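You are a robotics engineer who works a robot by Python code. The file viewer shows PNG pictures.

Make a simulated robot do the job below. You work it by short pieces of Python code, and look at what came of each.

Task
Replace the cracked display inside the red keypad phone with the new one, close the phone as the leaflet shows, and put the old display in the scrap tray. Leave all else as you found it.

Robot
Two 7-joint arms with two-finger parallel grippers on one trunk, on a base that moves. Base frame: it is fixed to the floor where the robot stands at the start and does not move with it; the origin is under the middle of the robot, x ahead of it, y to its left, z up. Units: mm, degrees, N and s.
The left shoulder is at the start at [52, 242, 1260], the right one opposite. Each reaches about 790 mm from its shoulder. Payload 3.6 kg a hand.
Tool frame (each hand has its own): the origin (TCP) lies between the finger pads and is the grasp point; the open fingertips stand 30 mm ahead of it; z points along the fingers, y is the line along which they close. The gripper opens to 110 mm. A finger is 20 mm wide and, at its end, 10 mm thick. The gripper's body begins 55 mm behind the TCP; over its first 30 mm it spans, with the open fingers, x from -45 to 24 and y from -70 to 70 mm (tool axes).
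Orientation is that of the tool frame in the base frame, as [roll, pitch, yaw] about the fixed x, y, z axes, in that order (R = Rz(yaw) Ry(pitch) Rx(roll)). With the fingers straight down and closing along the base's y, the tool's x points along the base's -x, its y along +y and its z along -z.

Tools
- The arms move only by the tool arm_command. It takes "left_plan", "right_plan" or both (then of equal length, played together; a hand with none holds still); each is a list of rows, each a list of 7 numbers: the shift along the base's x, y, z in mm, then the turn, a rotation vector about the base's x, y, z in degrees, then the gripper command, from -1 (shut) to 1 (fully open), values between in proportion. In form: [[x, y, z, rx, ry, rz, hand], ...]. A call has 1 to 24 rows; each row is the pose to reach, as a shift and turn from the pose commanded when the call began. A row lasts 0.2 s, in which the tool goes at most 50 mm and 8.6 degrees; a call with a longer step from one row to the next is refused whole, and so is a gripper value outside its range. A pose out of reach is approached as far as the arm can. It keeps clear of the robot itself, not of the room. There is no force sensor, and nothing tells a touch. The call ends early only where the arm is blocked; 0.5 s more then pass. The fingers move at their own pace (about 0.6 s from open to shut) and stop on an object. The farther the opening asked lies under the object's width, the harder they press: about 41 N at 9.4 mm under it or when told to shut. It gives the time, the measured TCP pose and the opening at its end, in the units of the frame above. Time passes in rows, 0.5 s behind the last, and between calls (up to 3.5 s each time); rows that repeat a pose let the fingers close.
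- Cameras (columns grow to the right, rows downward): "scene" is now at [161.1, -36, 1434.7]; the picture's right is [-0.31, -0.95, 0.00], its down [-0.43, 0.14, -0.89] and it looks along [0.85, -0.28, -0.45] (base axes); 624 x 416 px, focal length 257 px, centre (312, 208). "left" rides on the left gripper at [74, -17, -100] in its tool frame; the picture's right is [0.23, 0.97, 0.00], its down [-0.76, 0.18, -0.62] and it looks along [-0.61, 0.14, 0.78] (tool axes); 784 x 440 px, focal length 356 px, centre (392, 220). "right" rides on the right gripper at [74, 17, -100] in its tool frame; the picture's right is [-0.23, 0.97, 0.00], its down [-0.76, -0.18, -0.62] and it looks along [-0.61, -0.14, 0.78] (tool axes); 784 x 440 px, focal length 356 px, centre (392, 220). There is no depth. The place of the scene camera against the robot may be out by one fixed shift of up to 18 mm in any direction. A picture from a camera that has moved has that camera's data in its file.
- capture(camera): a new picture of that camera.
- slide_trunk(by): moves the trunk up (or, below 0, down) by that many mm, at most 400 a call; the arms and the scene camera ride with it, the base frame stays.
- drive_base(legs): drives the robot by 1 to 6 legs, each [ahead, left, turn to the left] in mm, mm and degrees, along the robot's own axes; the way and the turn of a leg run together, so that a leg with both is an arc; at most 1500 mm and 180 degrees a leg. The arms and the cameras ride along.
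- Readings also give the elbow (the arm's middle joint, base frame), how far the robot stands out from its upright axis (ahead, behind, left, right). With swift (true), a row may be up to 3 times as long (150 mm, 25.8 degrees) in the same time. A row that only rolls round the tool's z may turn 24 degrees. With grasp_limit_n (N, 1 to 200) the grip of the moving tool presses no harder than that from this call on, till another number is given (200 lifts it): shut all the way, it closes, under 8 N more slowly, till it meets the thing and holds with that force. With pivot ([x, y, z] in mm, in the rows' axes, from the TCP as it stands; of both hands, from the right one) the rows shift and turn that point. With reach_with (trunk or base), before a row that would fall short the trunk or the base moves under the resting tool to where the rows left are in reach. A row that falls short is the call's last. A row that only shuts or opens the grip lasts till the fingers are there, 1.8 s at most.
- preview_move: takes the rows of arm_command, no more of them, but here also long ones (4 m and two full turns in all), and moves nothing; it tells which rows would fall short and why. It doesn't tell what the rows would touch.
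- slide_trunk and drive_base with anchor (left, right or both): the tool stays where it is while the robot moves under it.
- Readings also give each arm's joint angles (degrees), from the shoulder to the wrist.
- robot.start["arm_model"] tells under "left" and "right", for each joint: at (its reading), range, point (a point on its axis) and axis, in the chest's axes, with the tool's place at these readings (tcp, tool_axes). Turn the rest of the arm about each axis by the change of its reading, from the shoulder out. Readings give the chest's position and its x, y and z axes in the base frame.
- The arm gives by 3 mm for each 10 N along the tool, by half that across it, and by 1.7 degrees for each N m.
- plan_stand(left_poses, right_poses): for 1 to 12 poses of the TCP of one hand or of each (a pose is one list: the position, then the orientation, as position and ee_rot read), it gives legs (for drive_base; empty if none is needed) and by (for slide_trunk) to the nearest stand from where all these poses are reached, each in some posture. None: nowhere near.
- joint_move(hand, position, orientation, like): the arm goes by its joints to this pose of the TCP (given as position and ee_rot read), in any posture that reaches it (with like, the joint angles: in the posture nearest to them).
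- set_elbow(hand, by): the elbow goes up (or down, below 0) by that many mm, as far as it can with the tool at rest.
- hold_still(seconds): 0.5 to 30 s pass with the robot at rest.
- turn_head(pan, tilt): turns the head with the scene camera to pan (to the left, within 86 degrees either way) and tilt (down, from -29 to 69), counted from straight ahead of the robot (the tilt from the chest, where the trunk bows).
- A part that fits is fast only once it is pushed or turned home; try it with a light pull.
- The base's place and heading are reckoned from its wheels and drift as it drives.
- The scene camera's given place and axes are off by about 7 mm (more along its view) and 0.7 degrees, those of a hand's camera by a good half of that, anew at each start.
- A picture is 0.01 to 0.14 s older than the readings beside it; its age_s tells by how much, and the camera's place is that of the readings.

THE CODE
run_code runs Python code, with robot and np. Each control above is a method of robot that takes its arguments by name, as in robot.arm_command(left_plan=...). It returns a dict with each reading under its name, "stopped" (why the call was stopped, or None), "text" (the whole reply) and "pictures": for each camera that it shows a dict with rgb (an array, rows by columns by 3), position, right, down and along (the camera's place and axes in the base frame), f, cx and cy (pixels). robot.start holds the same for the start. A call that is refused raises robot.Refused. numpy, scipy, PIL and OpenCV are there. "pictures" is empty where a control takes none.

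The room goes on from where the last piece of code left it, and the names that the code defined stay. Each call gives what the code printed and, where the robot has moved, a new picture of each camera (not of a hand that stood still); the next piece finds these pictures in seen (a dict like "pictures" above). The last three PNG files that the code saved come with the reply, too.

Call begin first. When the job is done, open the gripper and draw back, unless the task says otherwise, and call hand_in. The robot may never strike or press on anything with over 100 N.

Request:
begin()

```text
The code runs in /workdir/runs/start0.
time_s: 0.0
left_position: [524.4, 88.6, 979.0]
left_ee_rot: [-179.9, -0.1, 180.0]
left_finger_gap: 109.6
left_joint angles: [78.9, 19.1, -81.6, 77.7, 109.4, -108.8, 92.6]
left_elbow: [345.8, 316.3, 1181.2]
right_position: [347.7, -218.9, 1053.0]
right_ee_rot: [179.9, -0.1, 180.0]
right_finger_gap: 109.9
right_joint angles: [99.8, 57.0, -98.8, 132.0, -123.1, 102.1, -136.8]
right_elbow: [244.3, -487.6, 1272.3]
trunk travel left (down, up): [-375.0, 388.0]
robot x, y, heading: [-1.7, 1.4, 0.1]
stands out: [578.0, 270.0, 386.0, 553.0]
chest position: [32.3, -1.3, 1262.1]
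chest axes: [[0.996, 0.0, -0.0892], [0.0, 1.0, 0.0001], [0.0892, -0.0001, 0.996]]
head pan, tilt: [-18.2, 27.0]
at 0 s; pictures: scene, right, left
```

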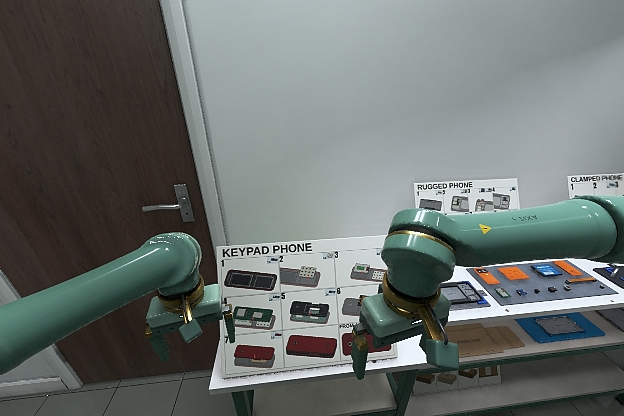

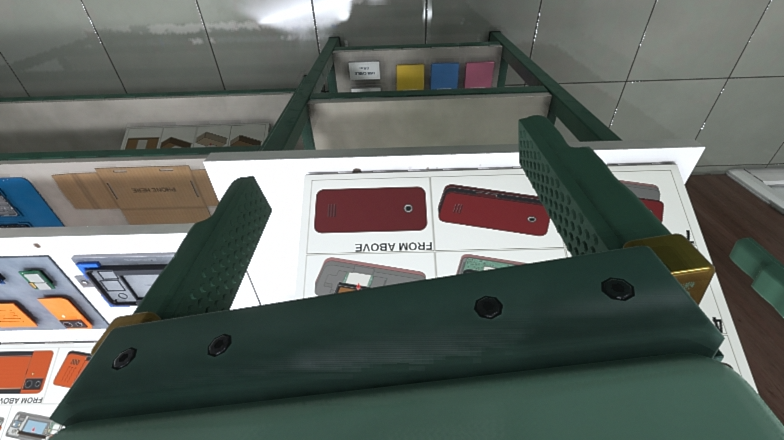

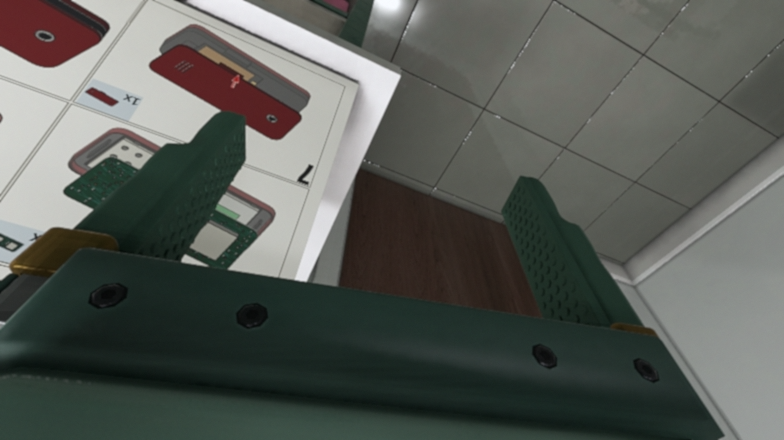

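```python
import pprint
from PIL import Image
s=robot.start
for k,v in s.items():
    if k!='pictures': print(k, v)
for k,p in s['pictures'].items():
    print(k,{a:b for a,b in p.items() if a!='rgb'})
def save(p,name,scale=2,box=None):
    im=Image.fromarray(np.asarray(p['rgb']).astype('uint8'))
    if box: im=im.crop(box)
    im=im.resize((int(im.width*scale),int(im.height*scale)),Image.LANCZOS)
    im.save(name)
save(s['pictures']['scene'],'a.png',2.5)
```

```text
stopped None
text time_s: 0.0
left_position: [524.4, 88.6, 979.0]
left_ee_rot: [-179.9, -0.1, 180.0]
left_finger_gap: 109.6
left_joint angles: [78.9, 19.1, -81.6, 77.7, 109.4, -108.8, 92.6]
left_elbow: [345.8, 316.3, 1181.2]
right_position: [347.7, -218.9, 1053.0]
right_ee_rot: [179.9, -0.1, 180.0]
right_finger_gap: 109.9
right_joint angles: [99.8, 57.0, -98.8, 132.0, -123.1, 102.1, -136.8]
right_elbow: [244.3, -487.6, 1272.3]
trunk travel left (down, up): [-375.0, 388.0]
robot x, y, heading: [-1.7, 1.4, 0.1]
stands out: [578.0, 270.0, 386.0, 553.0]
chest position: [32.3, -1.3, 1262.1]
chest axes: [[0.996, 0.0, -0.0892], [0.0, 1.0, 0.0001], [0.0892, -0.0001, 0.996]]
head pan, tilt: [-18.2, 27.0]
time_s 0.0
left_position [524.4, 88.6, 979.0]
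left_ee_rot [-179.9, -0.1, 180.0]
left_finger_gap 109.6
left_joint angles [78.9, 19.1, -81.6, 77.7, 109.4, -108.8, 92.6]
left_elbow [345.8, 316.3, 1181.2]
right_position [347.7, -218.9, 1053.0]
right_ee_rot [179.9, -0.1, 180.0]
right_finger_gap 109.9
right_joint angles [99.8, 57.0, -98.8, 132.0, -123.1, 102.1, -136.8]
right_elbow [244.3, -487.6, 1272.3]
trunk travel left (down, up) [-375.0, 388.0]
robot x, y, heading [-1.7, 1.4, 0.1]
stands out [578.0, 270.0, 386.0, 553.0]
chest position [32.3, -1.3, 1262.1]
chest axes [[0.996, 0.0, -0.0892], [0.0, 1.0, 0.0001], [0.0892, -0.0001, 0.996]]
head pan, tilt [-18.2, 27.0]
arm_model {'left': {'at': [78.91, 19.07, -81.61, 77.74, 109.39, -108.81, 92.58], 'range': [[-66.0, 170.0], [-23.0, 147.0], [-147.0, 147.0], [2.0, 144.0], [-164.0, 164.0], [-164.0, 164.0], [-172.0, 172.0]], 'point': [[19.3, 173.8, 0.2], [19.3, 241.8, 0.2], [106.2, 272.4, -16.8], [318.8, 316.5, -54.0], [392.3, 253.8, -55.9], [497.0, 88.4, -47.9], [501.9, 88.4, -102.7]], 'axis': [[0.0, -1.0, 0.0001], [0.1919, 0.0001, 0.9814], [-0.9276, -0.3267, 0.1814], [-0.143, -0.1379, -0.9801], [-0.5343, 0.8443, -0.0408], [-0.9066, 0.039, 0.4201], [-0.0901, 0.0011, 0.9959]], 'slides': [False, False, False, False, False, False, False], 'tcp': [514.1, 88.2, -237.2], 'tool_axes': [[-0.9959, -0.0005, -0.0901], [-0.0004, 1.0, -0.0011], [0.0901, -0.0011, -0.9959]]}, 'right': {'at': [99.79, 56.96, -98.84, 132.05, -123.09, 102.07, -136.77], 'range': [[-66.0, 170.0], [-23.0, 147.0], [-147.0, 147.0], [2.0, 144.0], [-164.0, 164.0], [-164.0, 164.0], [-172.0, 172.0]], 'point': [[19.3, -173.6, 0.2], [19.3, -241.6, 0.2], [69.6, -320.1, 8.9], [211.5, -487.4, 29.0], [264.1, -406.4, 24.4], [316.1, -218.1, 10.7], [321.0, -218.1, -44.1]], 'axis': [[0.0, -1.0, 0.0001], [0.1705, -0.0001, -0.9854],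 [0.5373, -0.8383, 0.093], [-0.0416, 0.0838, 0.9956], [0.2657, 0.9615, -0.0699], [-0.5462, 0.6311, -0.5508], [0.0889, 0.0002, -0.996]], 'slides': [False, False, False, False, False, False, False], 'tcp': [333.0, -218.1, -178.6], 'tool_axes': [[-0.996, 0.0002, -0.0889], [0.0001, 1.0, 0.0002], [0.0889, 0.0002, -0.996]]}}
scene {'position': array([ 161.1,  -36. , 1434.7]), 'right': array([-3.119e-01, -9.501e-01,  1.000e-04]), 'down': array([-0.4315,  0.1416, -0.8909]), 'along': array([ 0.8465, -0.2779, -0.4541]), 'f': 257.1, 'cx': 312.0, 'cy': 208.0, 'age_s': 0.046}
right {'position': array([ 275.8, -200.8, 1154.6]), 'right': array([0.2267, 0.974 , 0.0015]), 'down': array([ 0.7621, -0.1783,  0.6224]), 'along': array([ 0.6064, -0.14  , -0.7827]), 'f': 356.5, 'cx': 392.0, 'cy': 220.0, 'age_s': 0.038}
left {'position': array([ 451. ,   70.2, 1079.1]), 'right': array([-0.2286,  0.9735, -0.0018]), 'down': array([0.7615, 0.1801, 0.6226]), 'along': array([ 0.6064,  0.141 , -0.7826]), 'f': 356.5, 'cx': 392.0, 'cy': 220.0, 'age_s': 0.036}
at 0 s; pictures: a.png
```

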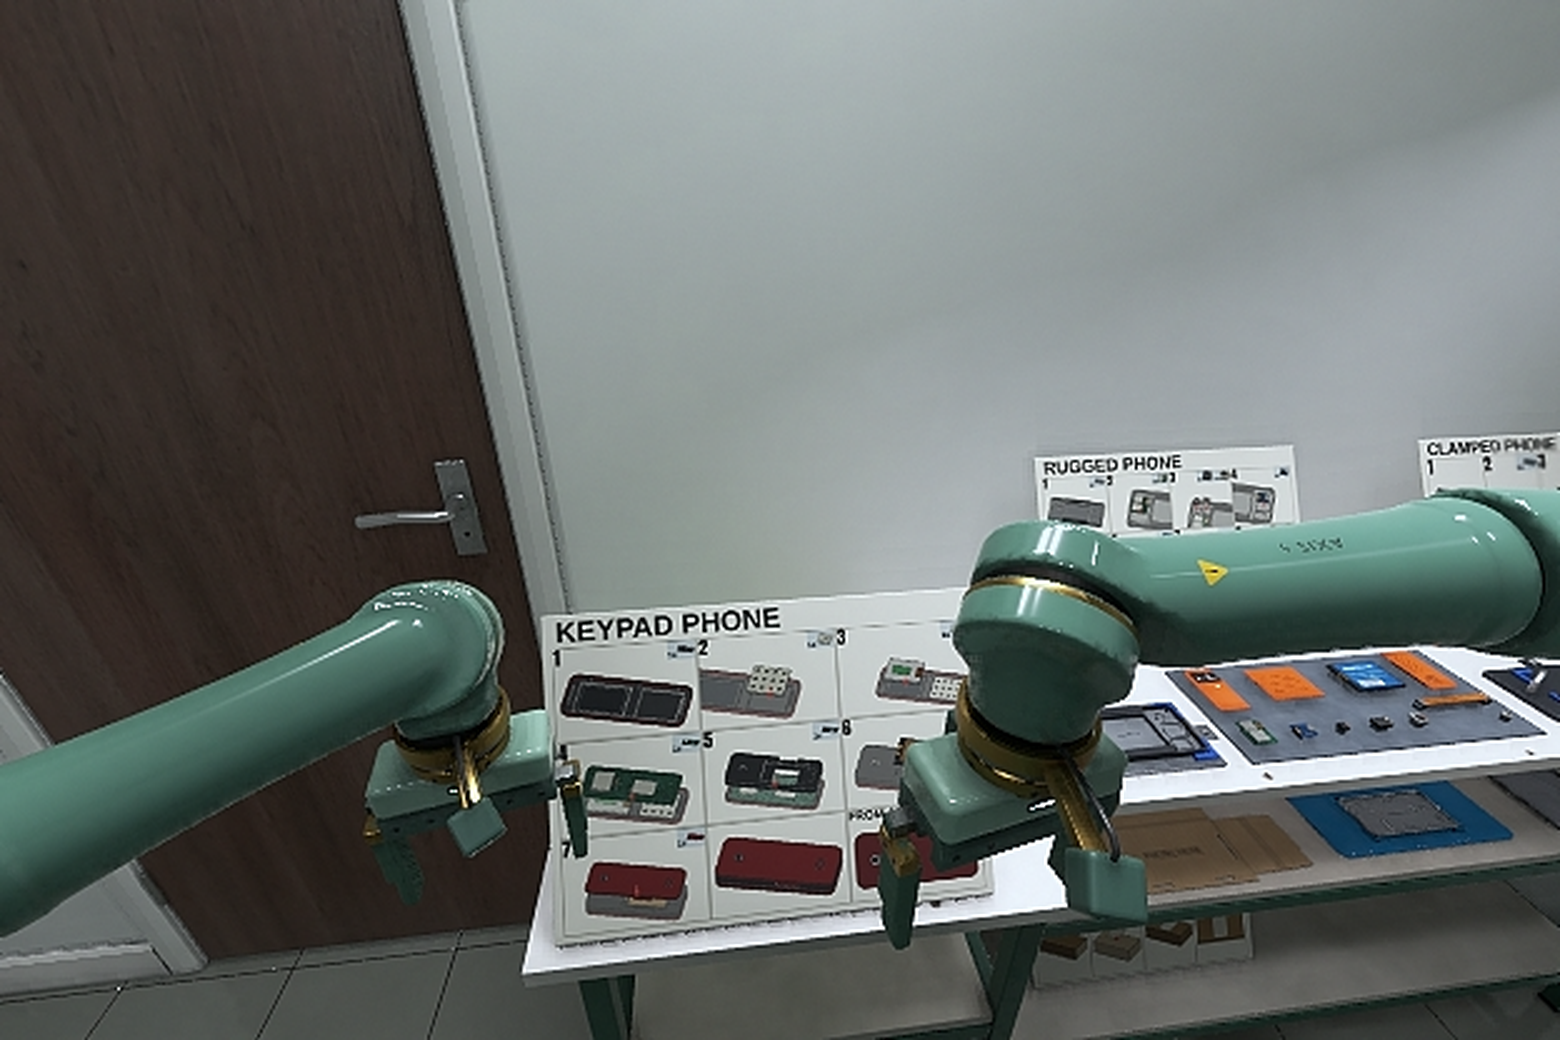

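```python
ims=[]
for pan,tilt in [(-75,35),(60,35),(0,65)]:
    r=robot.turn_head(pan=pan,tilt=tilt)
    p=r['pictures'].get('scene') or robot.capture(camera='scene')['pictures']['scene']
    save(p,f'h{pan}.png',2)
print(r['text'])
```

```text
time_s: 5.9
left_position: [524.4, 88.5, 979.0]
left_ee_rot: [-179.9, -0.1, 180.0]
left_finger_gap: 109.6
left_joint angles: [78.9, 19.1, -81.6, 77.7, 109.4, -108.8, 92.6]
left_elbow: [345.8, 316.3, 1181.2]
right_position: [347.6, -218.9, 1053.0]
right_ee_rot: [179.9, -0.1, 180.0]
right_finger_gap: 109.9
right_joint angles: [99.8, 57.0, -98.8, 132.0, -123.1, 102.1, -136.8]
right_elbow: [244.3, -487.6, 1272.3]
trunk travel left (down, up): [-375.0, 388.0]
robot x, y, heading: [-1.7, 1.4, 0.1]
stands out: [578.0, 270.0, 386.0, 553.0]
chest position: [32.2, -1.3, 1262.1]
chest axes: [[0.996, 0.0, -0.0892], [0.0, 1.0, 0.0001], [0.0892, -0.0001, 0.996]]
head pan, tilt: [0.0, 65.0]
at 6 s; pictures: scene, h-75.png, h60.png, h0.png
```

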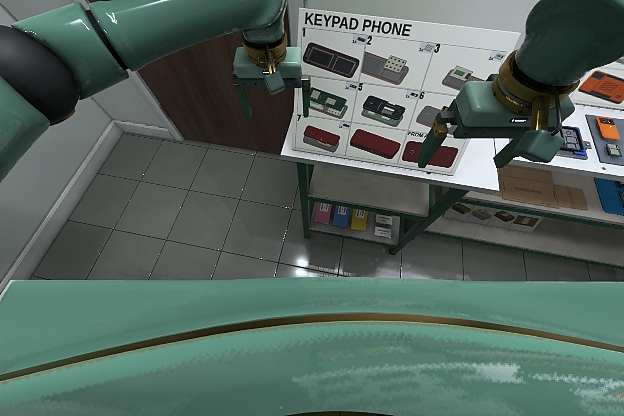

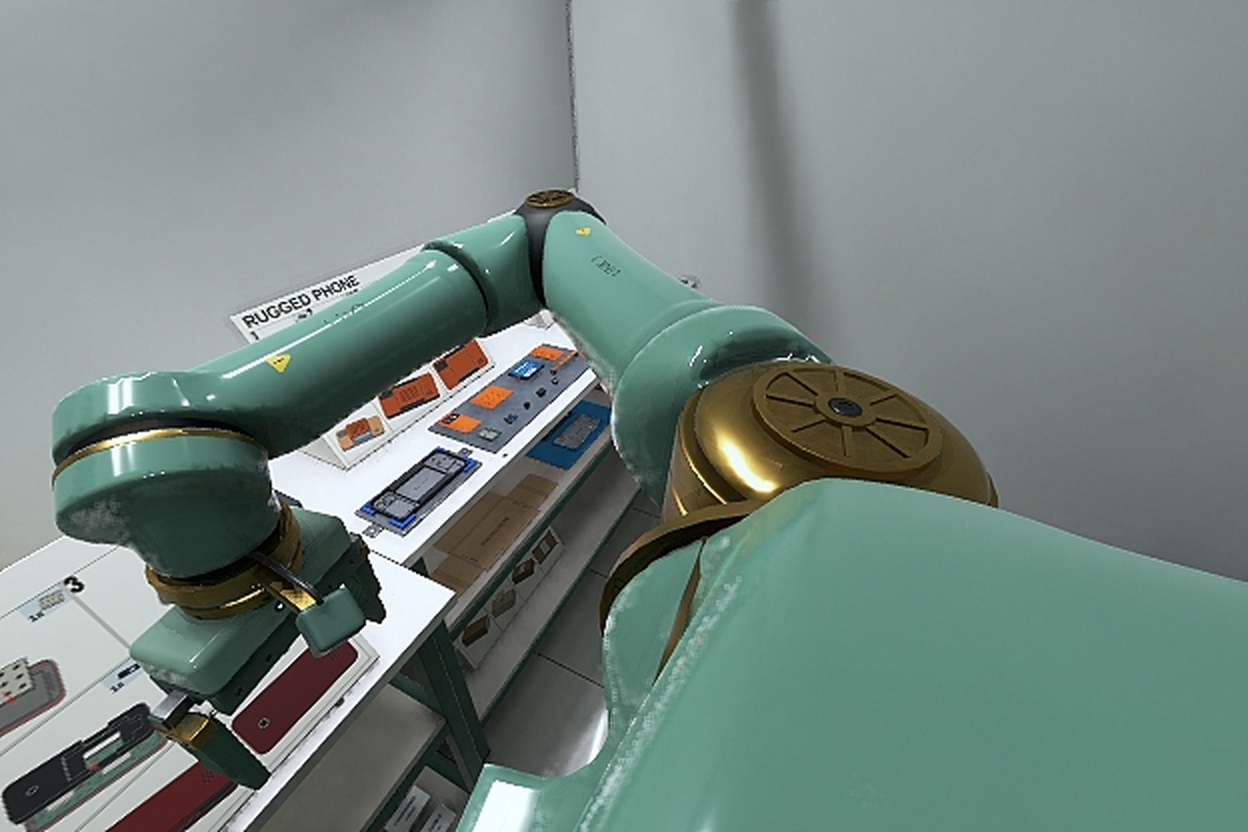

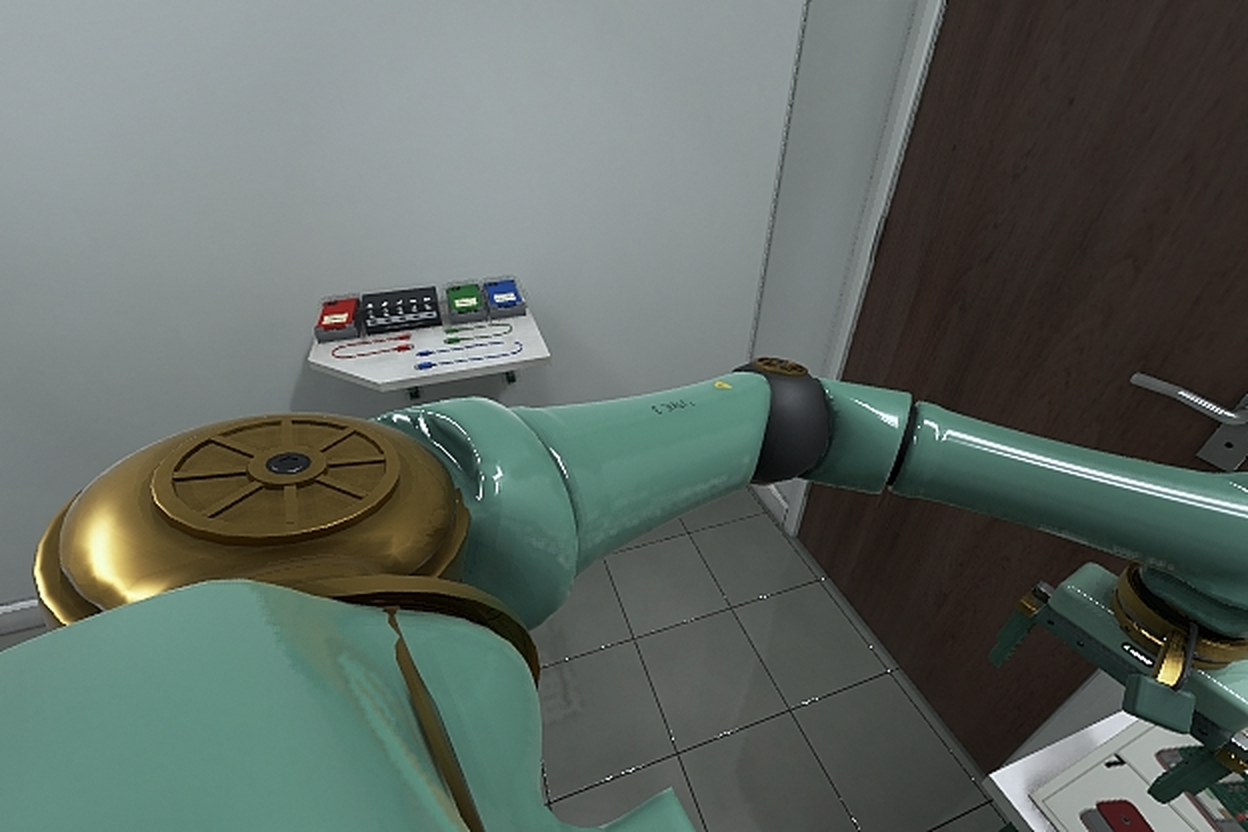

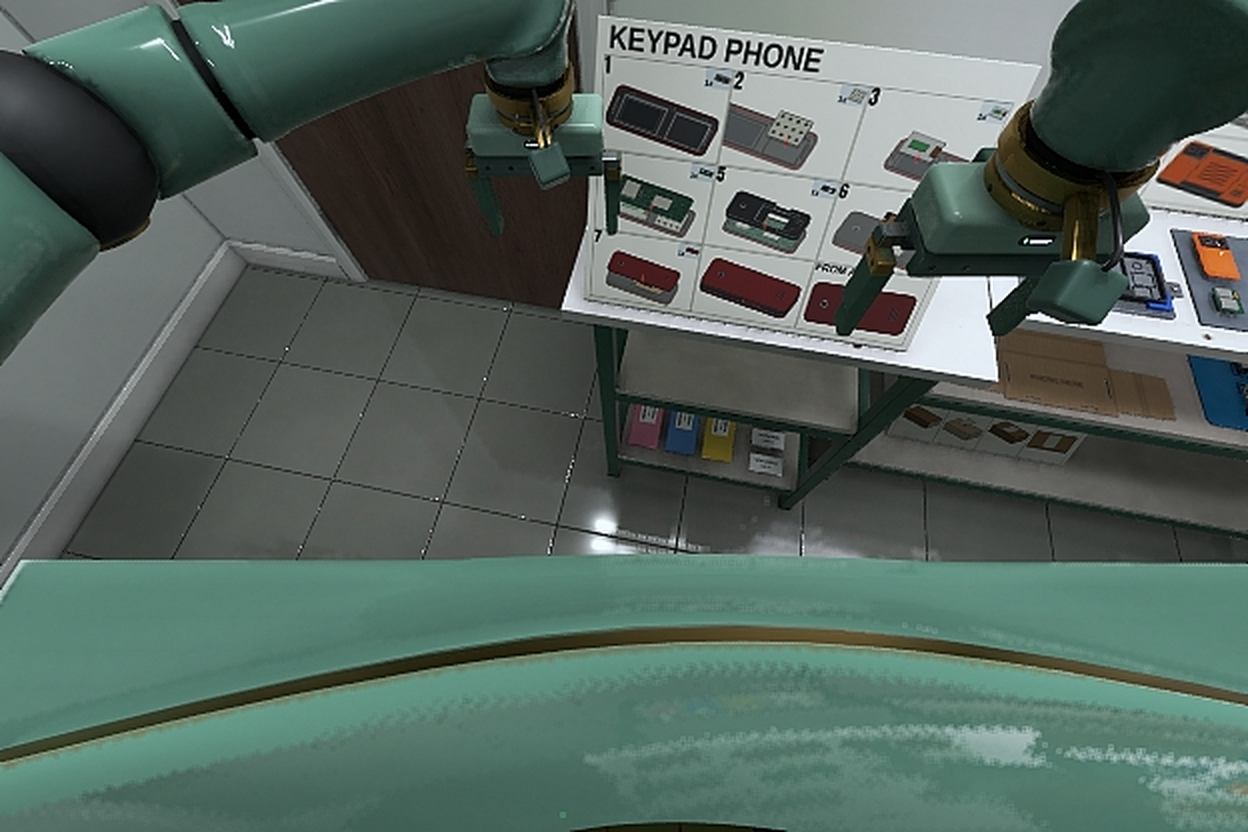

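```python
from scipy.spatial.transform import Rotation as Rot
def ray(p,u,v):
    d=np.array(p['along'])+np.array(p['right'])*(u-p['cx'])/p['f']+np.array(p['down'])*(v-p['cy'])/p['f']
    return np.array(p['position'],float),d/np.linalg.norm(d)
def tri(obs):
    A=np.zeros((3,3));b=np.zeros(3);rs=[]
    for p,u,v in obs:
        o,d=ray(p,u,v);M=np.eye(3)-np.outer(d,d);A+=M;b+=M@o;rs.append((o,M))
    x=np.linalg.solve(A,b)
    return x.round(1),[round(float(np.linalg.norm(M@(x-o))),1) for o,M in rs]
def onz(p,u,v,z):
    o,d=ray(p,u,v);return (o+d*(z-o[2])/d[2]).round(1)
def proj(p,X):
    d=np.array(X,float)-p['position'];z=d@p['along']
    return np.array([p['cx']+p['f']*(d@p['right'])/z,p['cy']+p['f']*(d@p['down'])/z])
S=robot.start['pictures']
print(tri([(S['scene'],222.4,378),(S['right'],680,165),(S['left'],359,83)]))
print(tri([(S['scene'],398,358),(S['right'],305,173)]))
print(tri([(S['scene'],209.5,389.5),(S['right'],703,148),(S['left'],401,71)]))
print(tri([(S['scene'],216.4,246.8),(seen['scene'],299,8)]))
```

```text
(array([540.8,  58. , 820.9]), [14.8, 7.5, 9.0])
(array([ 396.1, -289.8,  945.5]), [10.2, 10.2])
(array([529.3,  85.3, 812.6]), [14.1, 7.0, 10.1])
(array([ 745.8,   27.5, 1051.5]), [0.5, 0.5])
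at 6 s; pictures: none, as the robot has not moved
```

```python
import cv2, math
ST={'r':robot.start}
GR={'left':1.0,'right':1.0}
CMD={}
def meas(h,r=None):
    r=r or ST['r']
    return np.array(r[h+'_position'],float),Rot.from_euler('xyz',r[h+'_ee_rot'],degrees=True)
def sync(h=None):
    for k in ([h] if h else ['left','right']): CMD[k]=meas(k)
ST['r']=r; sync()
def upd(r,resync=False):
    ST['r']=r
    if r.get('stopped'): print('STOPPED:',r['stopped'])
    if resync: sync()
    return r
def show(h=None):
    r=ST['r']
    for k in ([h] if h else ['left','right']):
        print(k,r[k+'_position'],r[k+'_ee_rot'],'gap',r[k+'_finger_gap'],'J',r[k+'_joint angles'],'elb',r[k+'_elbow'])
def g_of(gap): return float(np.clip(gap/55.-1,-1,1))
def rows_to(h,pos,R,g,step,astep,n=None):
    p0,R0=CMD[h]
    d=np.array(pos,float)-p0; rv=(R*R0.inv()).as_rotvec(degrees=True)
    if n is None: n=max(1,int(math.ceil(max(np.linalg.norm(d)/step,np.linalg.norm(rv)/astep)-1e-9)))
    return n,d,rv
def move(h,pos=None,R=None,g=None,step=40,astep=7.5,hold=0,**kw):
    p0,R0=CMD[h]
    pos=p0 if pos is None else np.array(pos,float)
    R=R0 if R is None else R
    if g is not None: GR[h]=g
    n,d,rv=rows_to(h,pos,R,g,step,astep)
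    done=0
    while done<n:
        m=min(24-hold,n-done)
        rows=[list(d*(i+1)/n)+list(rv*(i+1)/n)+[GR[h]] for i in range(m)]
        if done+m==n: rows+= [rows[-1]]*hold
        rows=[[float(x) for x in row] for row in rows]
        r=upd(robot.arm_command(**{h+'_plan':rows},**kw))
        done+=m
        CMD[h]=(p0+d*done/n,Rot.from_rotvec(rv*done/n,degrees=True)*R0)
        pm,Rm=meas(h)
        e=np.linalg.norm(pm-CMD[h][0]); ea=np.degrees((Rm*CMD[h][1].inv()).magnitude())
        if r.get('stopped') or e>15 or ea>5:
            print('off by',(pm-CMD[h][0]).round(1),round(ea,1)); print(r['text'][-500:]); sync(h); break
    return r
DOWN=Rot.from_euler('xyz',[180,0,180],degrees=True)
def ori(yaw=0,pitch=0,roll=0):
    # fingers down, then leaned forward (+pitch: fingers point ahead), then yawed about z
    return Rot.from_euler('z',yaw,degrees=True)*Rot.from_euler('x',roll,degrees=True)*Rot.from_euler('y',-pitch,degrees=True)*DOWN
def cap(c):
    r=robot.capture(camera=c); return r['pictures'][c]
def savei(p,name,scale=2,box=None,rot=0):
    im=Image.fromarray(np.asarray(p['rgb']).astype('uint8'))
    if box: im=im.crop(box)
    im=im.resize((int(im.width*scale),int(im.height*scale)),Image.BICUBIC)
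    if rot: im=im.rotate(rot,expand=True)
    im.save(name)
print(ori(0,25).apply([0,0,1]))
move('right',[380,-220,1200])
r=move('right',[480,-200,1200],ori(0,22))
show('right')
savei(r['pictures']['right'],'a.png',2,rot=180)
```

```text
[ 4.22618262e-01  1.22464680e-16 -9.06307787e-01]
right [481.7, -198.5, 1199.8] [-179.9, 22.0, 179.9] gap 109.9 J [115.7, 47.1, -92.9, 113.4, -125.8, 105.2, -146.7] elb [271.2, -448.9, 1340.0]
Traceback (most recent call last):
  File "code4", line 62, in <module>
    savei(r['pictures']['right'],'a.png',2,rot=180)
          ~~~~~~~~~~~~~^^^^^^^^^
KeyError: 'right'
at 9 s; pictures: scene, right
```

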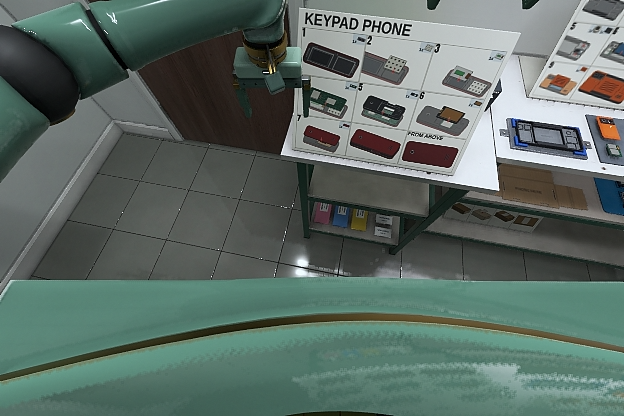

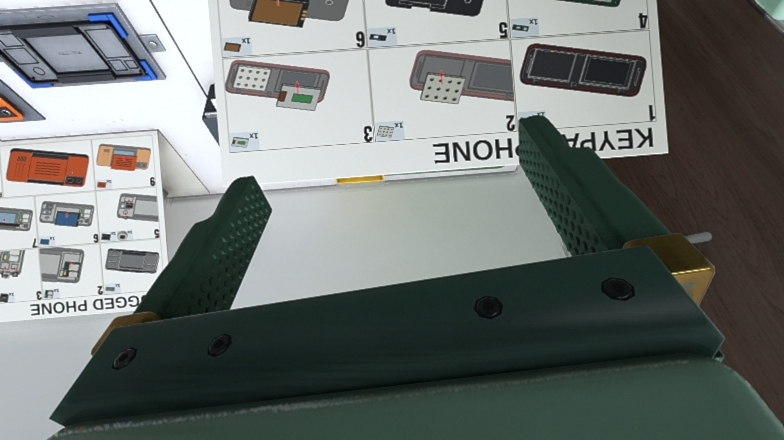

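```python
print(r['pictures'].keys())
move('right',[480,-200,1120],ori(-9,5))
p=cap('right'); savei(p,'a.png',2.5,box=(60,0,784,290),rot=180)
LF=[p]
move('right',[560,-220,1200],ori(-9,0))
p=cap('right'); savei(p,'b.png',2.5,box=(60,0,784,290),rot=180)
LF.append(p)
show('right')
```

```text
dict_keys([])
right [562.2, -219.6, 1200.5] [180.0, -0.1, 170.8] gap 109.9 J [115.8, 30.4, -101.4, 69.6, -112.4, 117.6, -172.2] elb [321.2, -376.9, 1355.0]
at 11 s; pictures: scene, right, a.png, b.png
```

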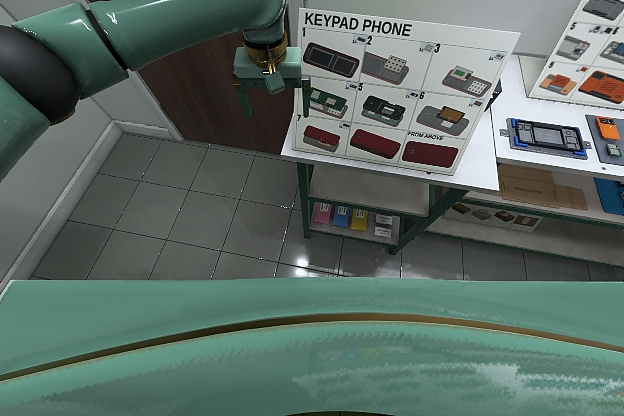

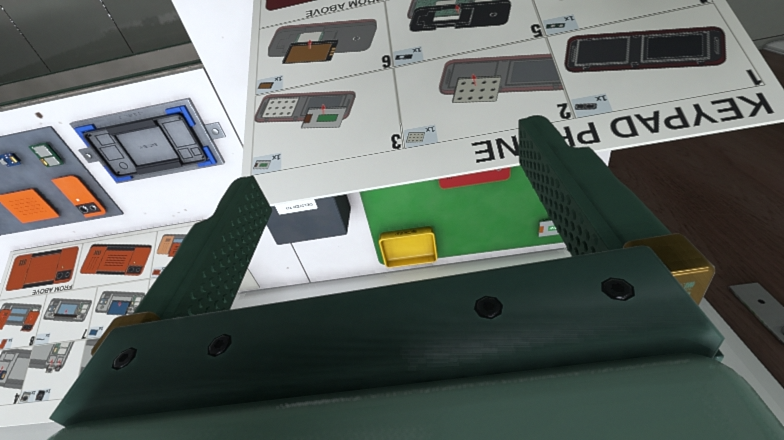

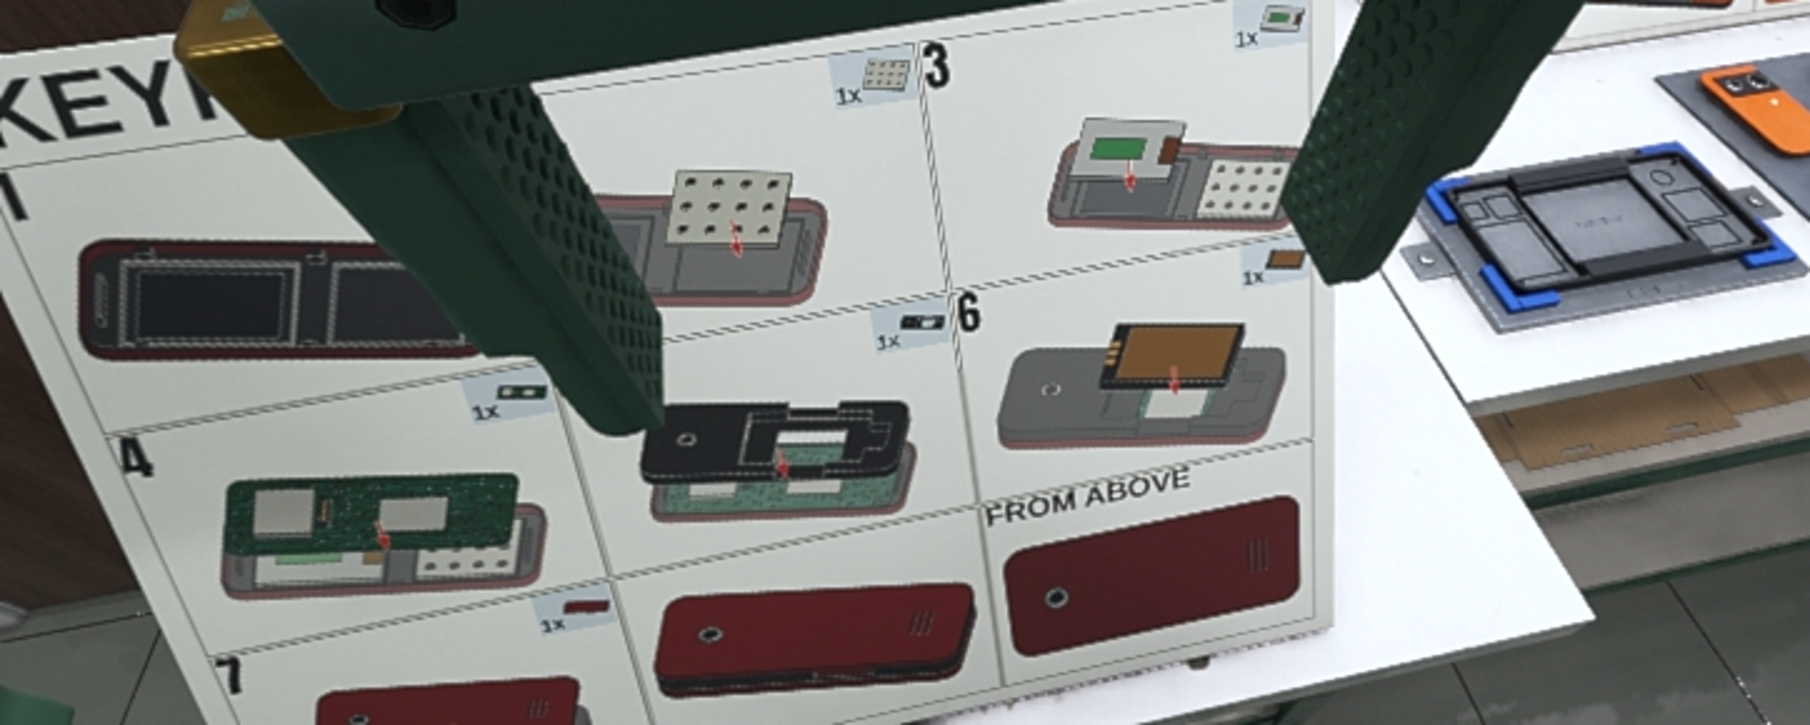

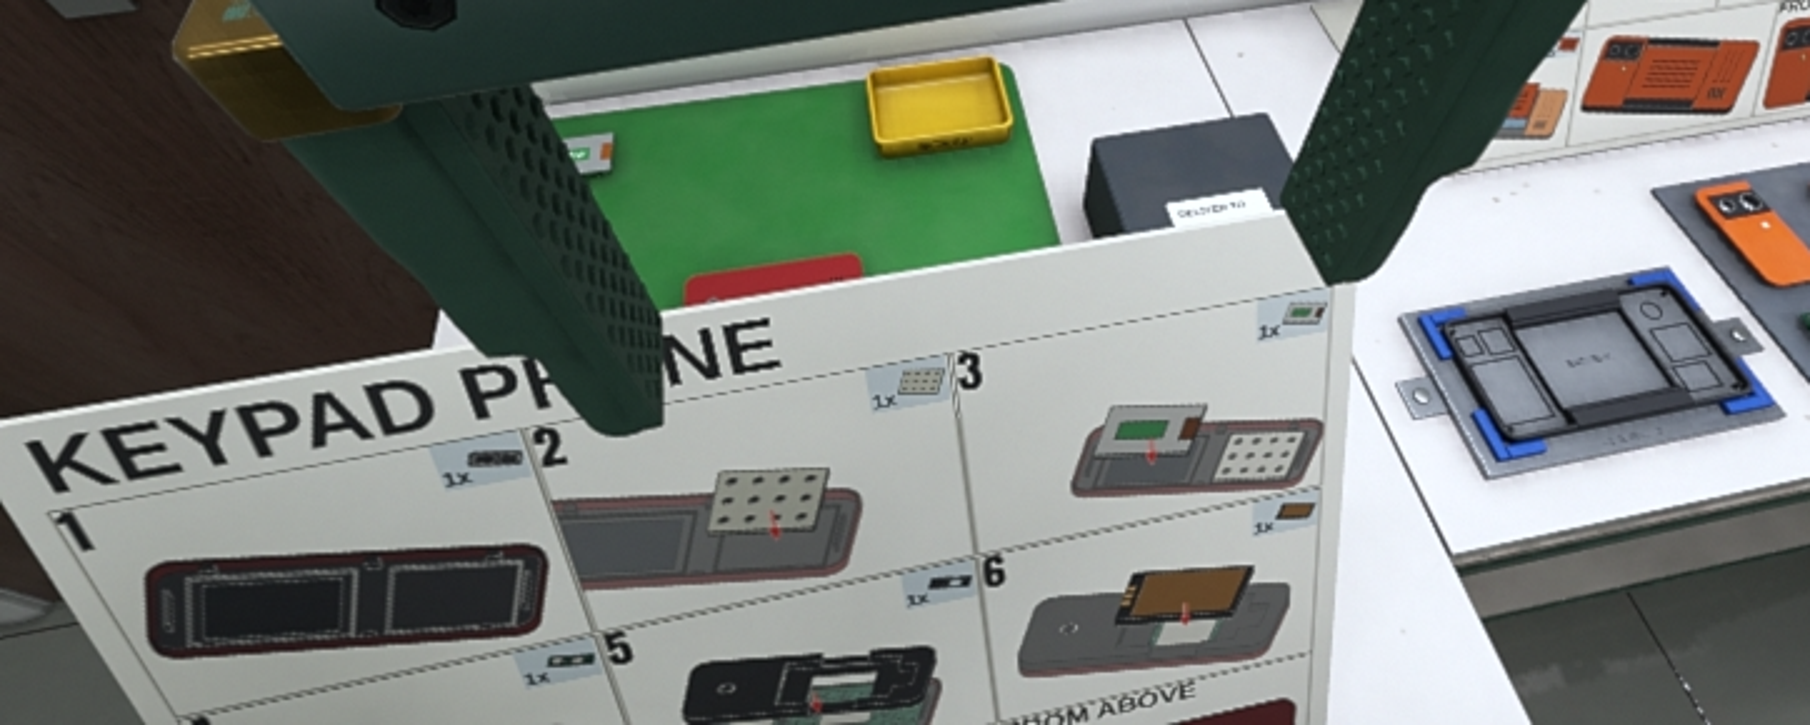

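```python
r=upd(robot.slide_trunk(by=250),True); print(r['text'])
r=upd(robot.turn_head(pan=-10,tilt=50))
p=cap('scene'); save(p,'a.png',2.5); SC1=p
```

```text
time_s: 14.4
left_position: [523.7, 87.4, 1227.8]
left_ee_rot: [180.0, -0.1, 180.0]
left_finger_gap: 109.6
left_joint angles: [76.5, 15.2, -83.7, 67.2, 110.1, -105.6, 85.0]
left_elbow: [320.0, 297.9, 1438.2]
right_position: [545.9, -219.6, 1476.1]
right_ee_rot: [179.6, 2.6, 171.0]
right_finger_gap: 109.9
right_joint angles: [120.9, 25.5, -117.6, 64.5, -95.5, 107.5, -172.8]
right_elbow: [280.7, -352.1, 1647.8]
trunk travel left (down, up): [-625.0, 138.0]
robot x, y, heading: [-1.7, 1.4, 0.1]
stands out: [591.0, 270.0, 365.0, 430.0]
chest position: [3.3, 0.4, 1508.2]
chest axes: [[1.0, 0.0, -0.0055], [0.0, 1.0, 0.0001], [0.0055, -0.0001, 1.0]]
head pan, tilt: [0.0, 65.0]
the right hand was carried 14.0 mm aside
at 16 s; pictures: scene, right, left, a.png
```

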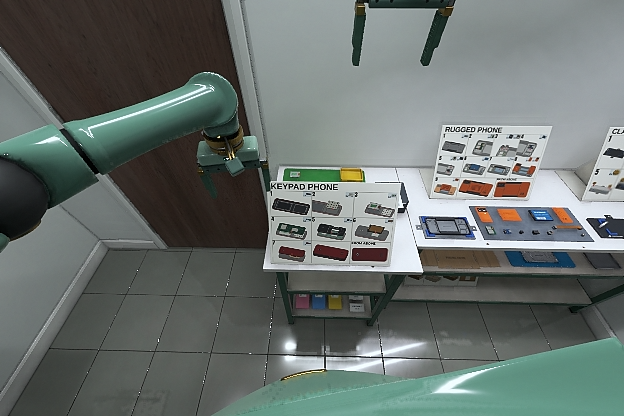

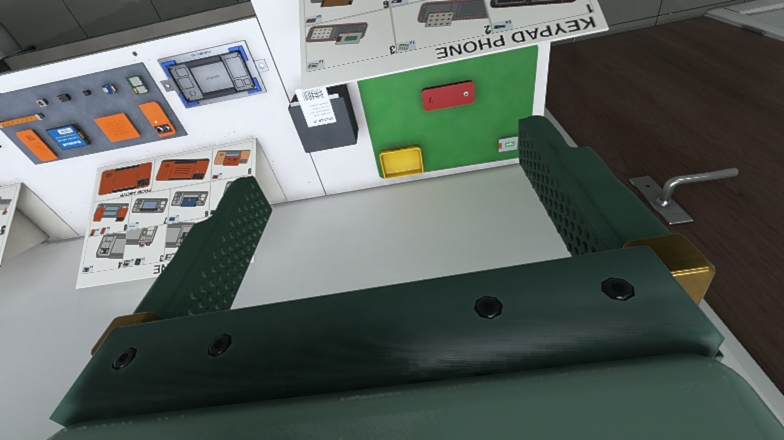

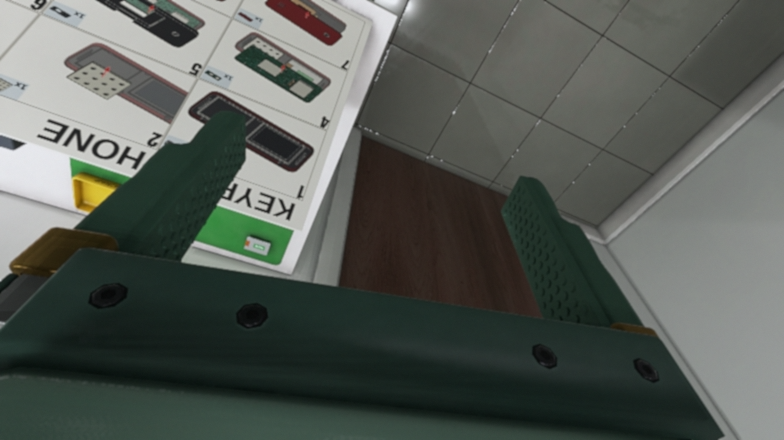

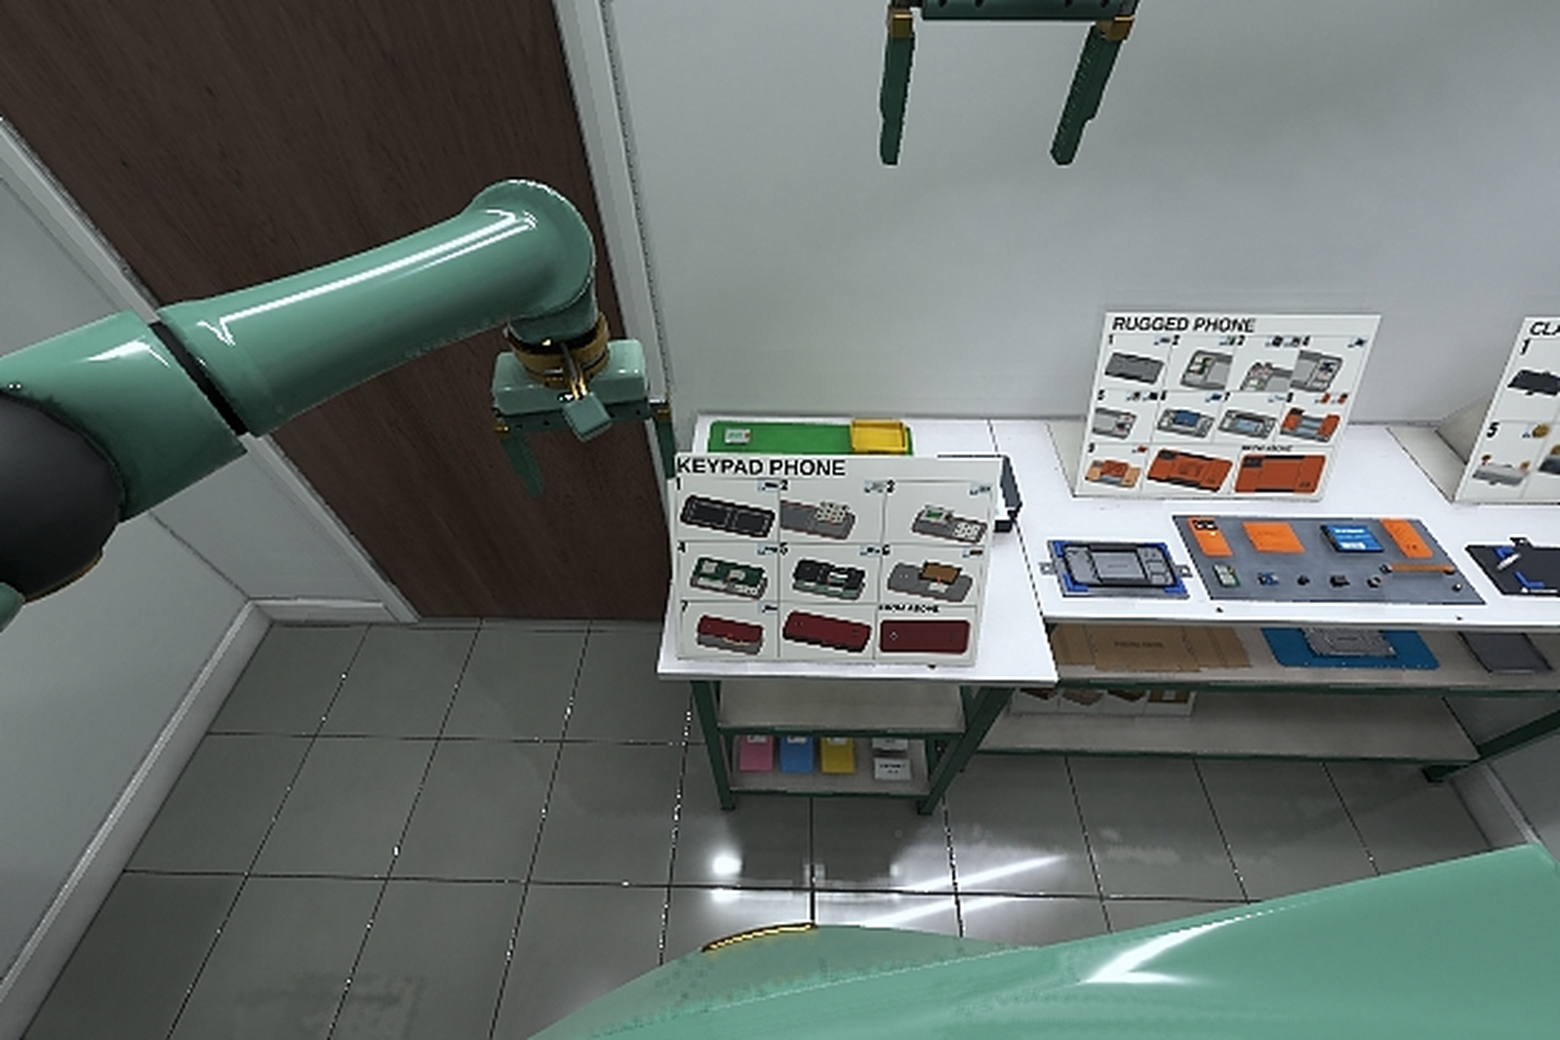

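```python
RA=seen['right']; LA=seen['left']
print('table FL', tri([(SC1,657.5/2.5,676/2.5),(S['scene'],209.5,389.5)]))
print('table FL', tri([(SC1,657.5/2.5,676/2.5),(S['right'],703,148),(S['left'],401,71)]))
print('table FR', tri([(SC1,1058/2.5,682/2.5),(S['right'],204,160)]))
print('table BL', tri([(SC1,697/2.5,416/2.5),(LA,293,274)]))
print('tray', tri([(SC1,879/2.5,437/2.5),(RA,402,162),(LF[1],408,246)]))
print('phone', tri([(RA,423,110),(LF[1],440,188)]))
print('leaf TL', tri([(RA,609,31),(LA,278,266),(LF[1],784,123)]))
print('leaf TR', tri([(RA,301,87),(SC1,1003/2.5,456/2.5),(LF[1],270,205)]))
for nm,(u,v) in dict(door=(418,622),corner=(272,622),lw=(25,1040),leg=(728,810),leg2=(927,812),dr=(650,618)).items():
    print(nm,onz(SC1,u/2.5,v/2.5,0))
```

```text
table FL (array([524. ,  75.5, 842.2]), [2.2, 2.2])
table FL (array([529.7,  86.9, 808.3]), [11.3, 4.6, 8.6])
table FR (array([ 480.4, -543.6,  668.3]), [7.7, 7.7])
table BL (array([1171.2,  -24. ,  714.6]), [12.4, 12.4])
tray (array([ 870.8, -319.1,  885.2]), [9.2, 5.8, 13.5])
phone (array([ 804.9, -238.7,  830.8]), [0.4, 0.4])
leaf TL (array([ 686.4,   20. , 1089.7]), [7.3, 19.8, 17.5])
leaf TR (array([ 598.6, -357.4, 1093.4]), [7.2, 19.0, 23.9])
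door [1258.   859.3    0. ]
corner [1332.9 1281.7    0. ]
lw [ 393.7 1454.5    0. ]
leg [579.3  27.    0. ]
leg2 [ 491. -445.    0.]
dr [1152.7  187.5    0. ]
at 16 s; pictures: none, as the robot has not moved
```

```python
move('right',[470,-200,1400],ori(-9,0))
move('left',[430,250,1300],ori(0,0))
r=upd(robot.slide_trunk(by=-200),True); show()
def snap(h):
    r=robot.capture(camera=h); p=dict(r['pictures'][h]); 
    rr=r if h+'_position' in r else ST['r']
    p['tcp']=np.array(rr[h+'_position'],float); p['R']=Rot.from_euler('xyz',rr[h+'_ee_rot'],degrees=True); p['hand']=h
    return p
CR=[]
for pos,o in [([470,-200,1200],(-9,0)),([450,-130,1130],(-9,15)),([450,-260,1130],(25,15)),([480,-60,1140],(-40,15)),([440,-180,1050],(-9,20))]:
    move('right',pos,ori(*o)); CR.append(snap('right'))
show('right')
for i in (2,3,4): savei(CR[i],f'c{i}.png',2,rot=180)
print(robot.capture(camera='right').keys())
```

```text
left [429.9, 251.9, 1101.5] [-179.9, 0.1, -179.9] gap 109.6 J [91.0, 53.8, -90.9, 110.7, 121.5, -106.4, 90.8] elb [248.3, 478.1, 1303.6]
right [470.3, -197.9, 1199.8] [-179.8, 0.2, 171.0] gap 109.9 J [118.2, 39.0, -110.2, 98.0, -103.1, 101.0, -147.5] elb [281.9, -416.3, 1412.9]
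right [441.6, -180.4, 1049.6] [179.6, 19.8, 170.9] gap 109.9 J [104.9, 39.8, -120.6, 119.3, -137.2, 77.6, -105.9] elb [294.1, -421.0, 1348.3]
dict_keys(['stopped', 'text', 'taken', 'pictures'])
at 29 s; pictures: scene, right, left, c2.png, c3.png, c4.png
```

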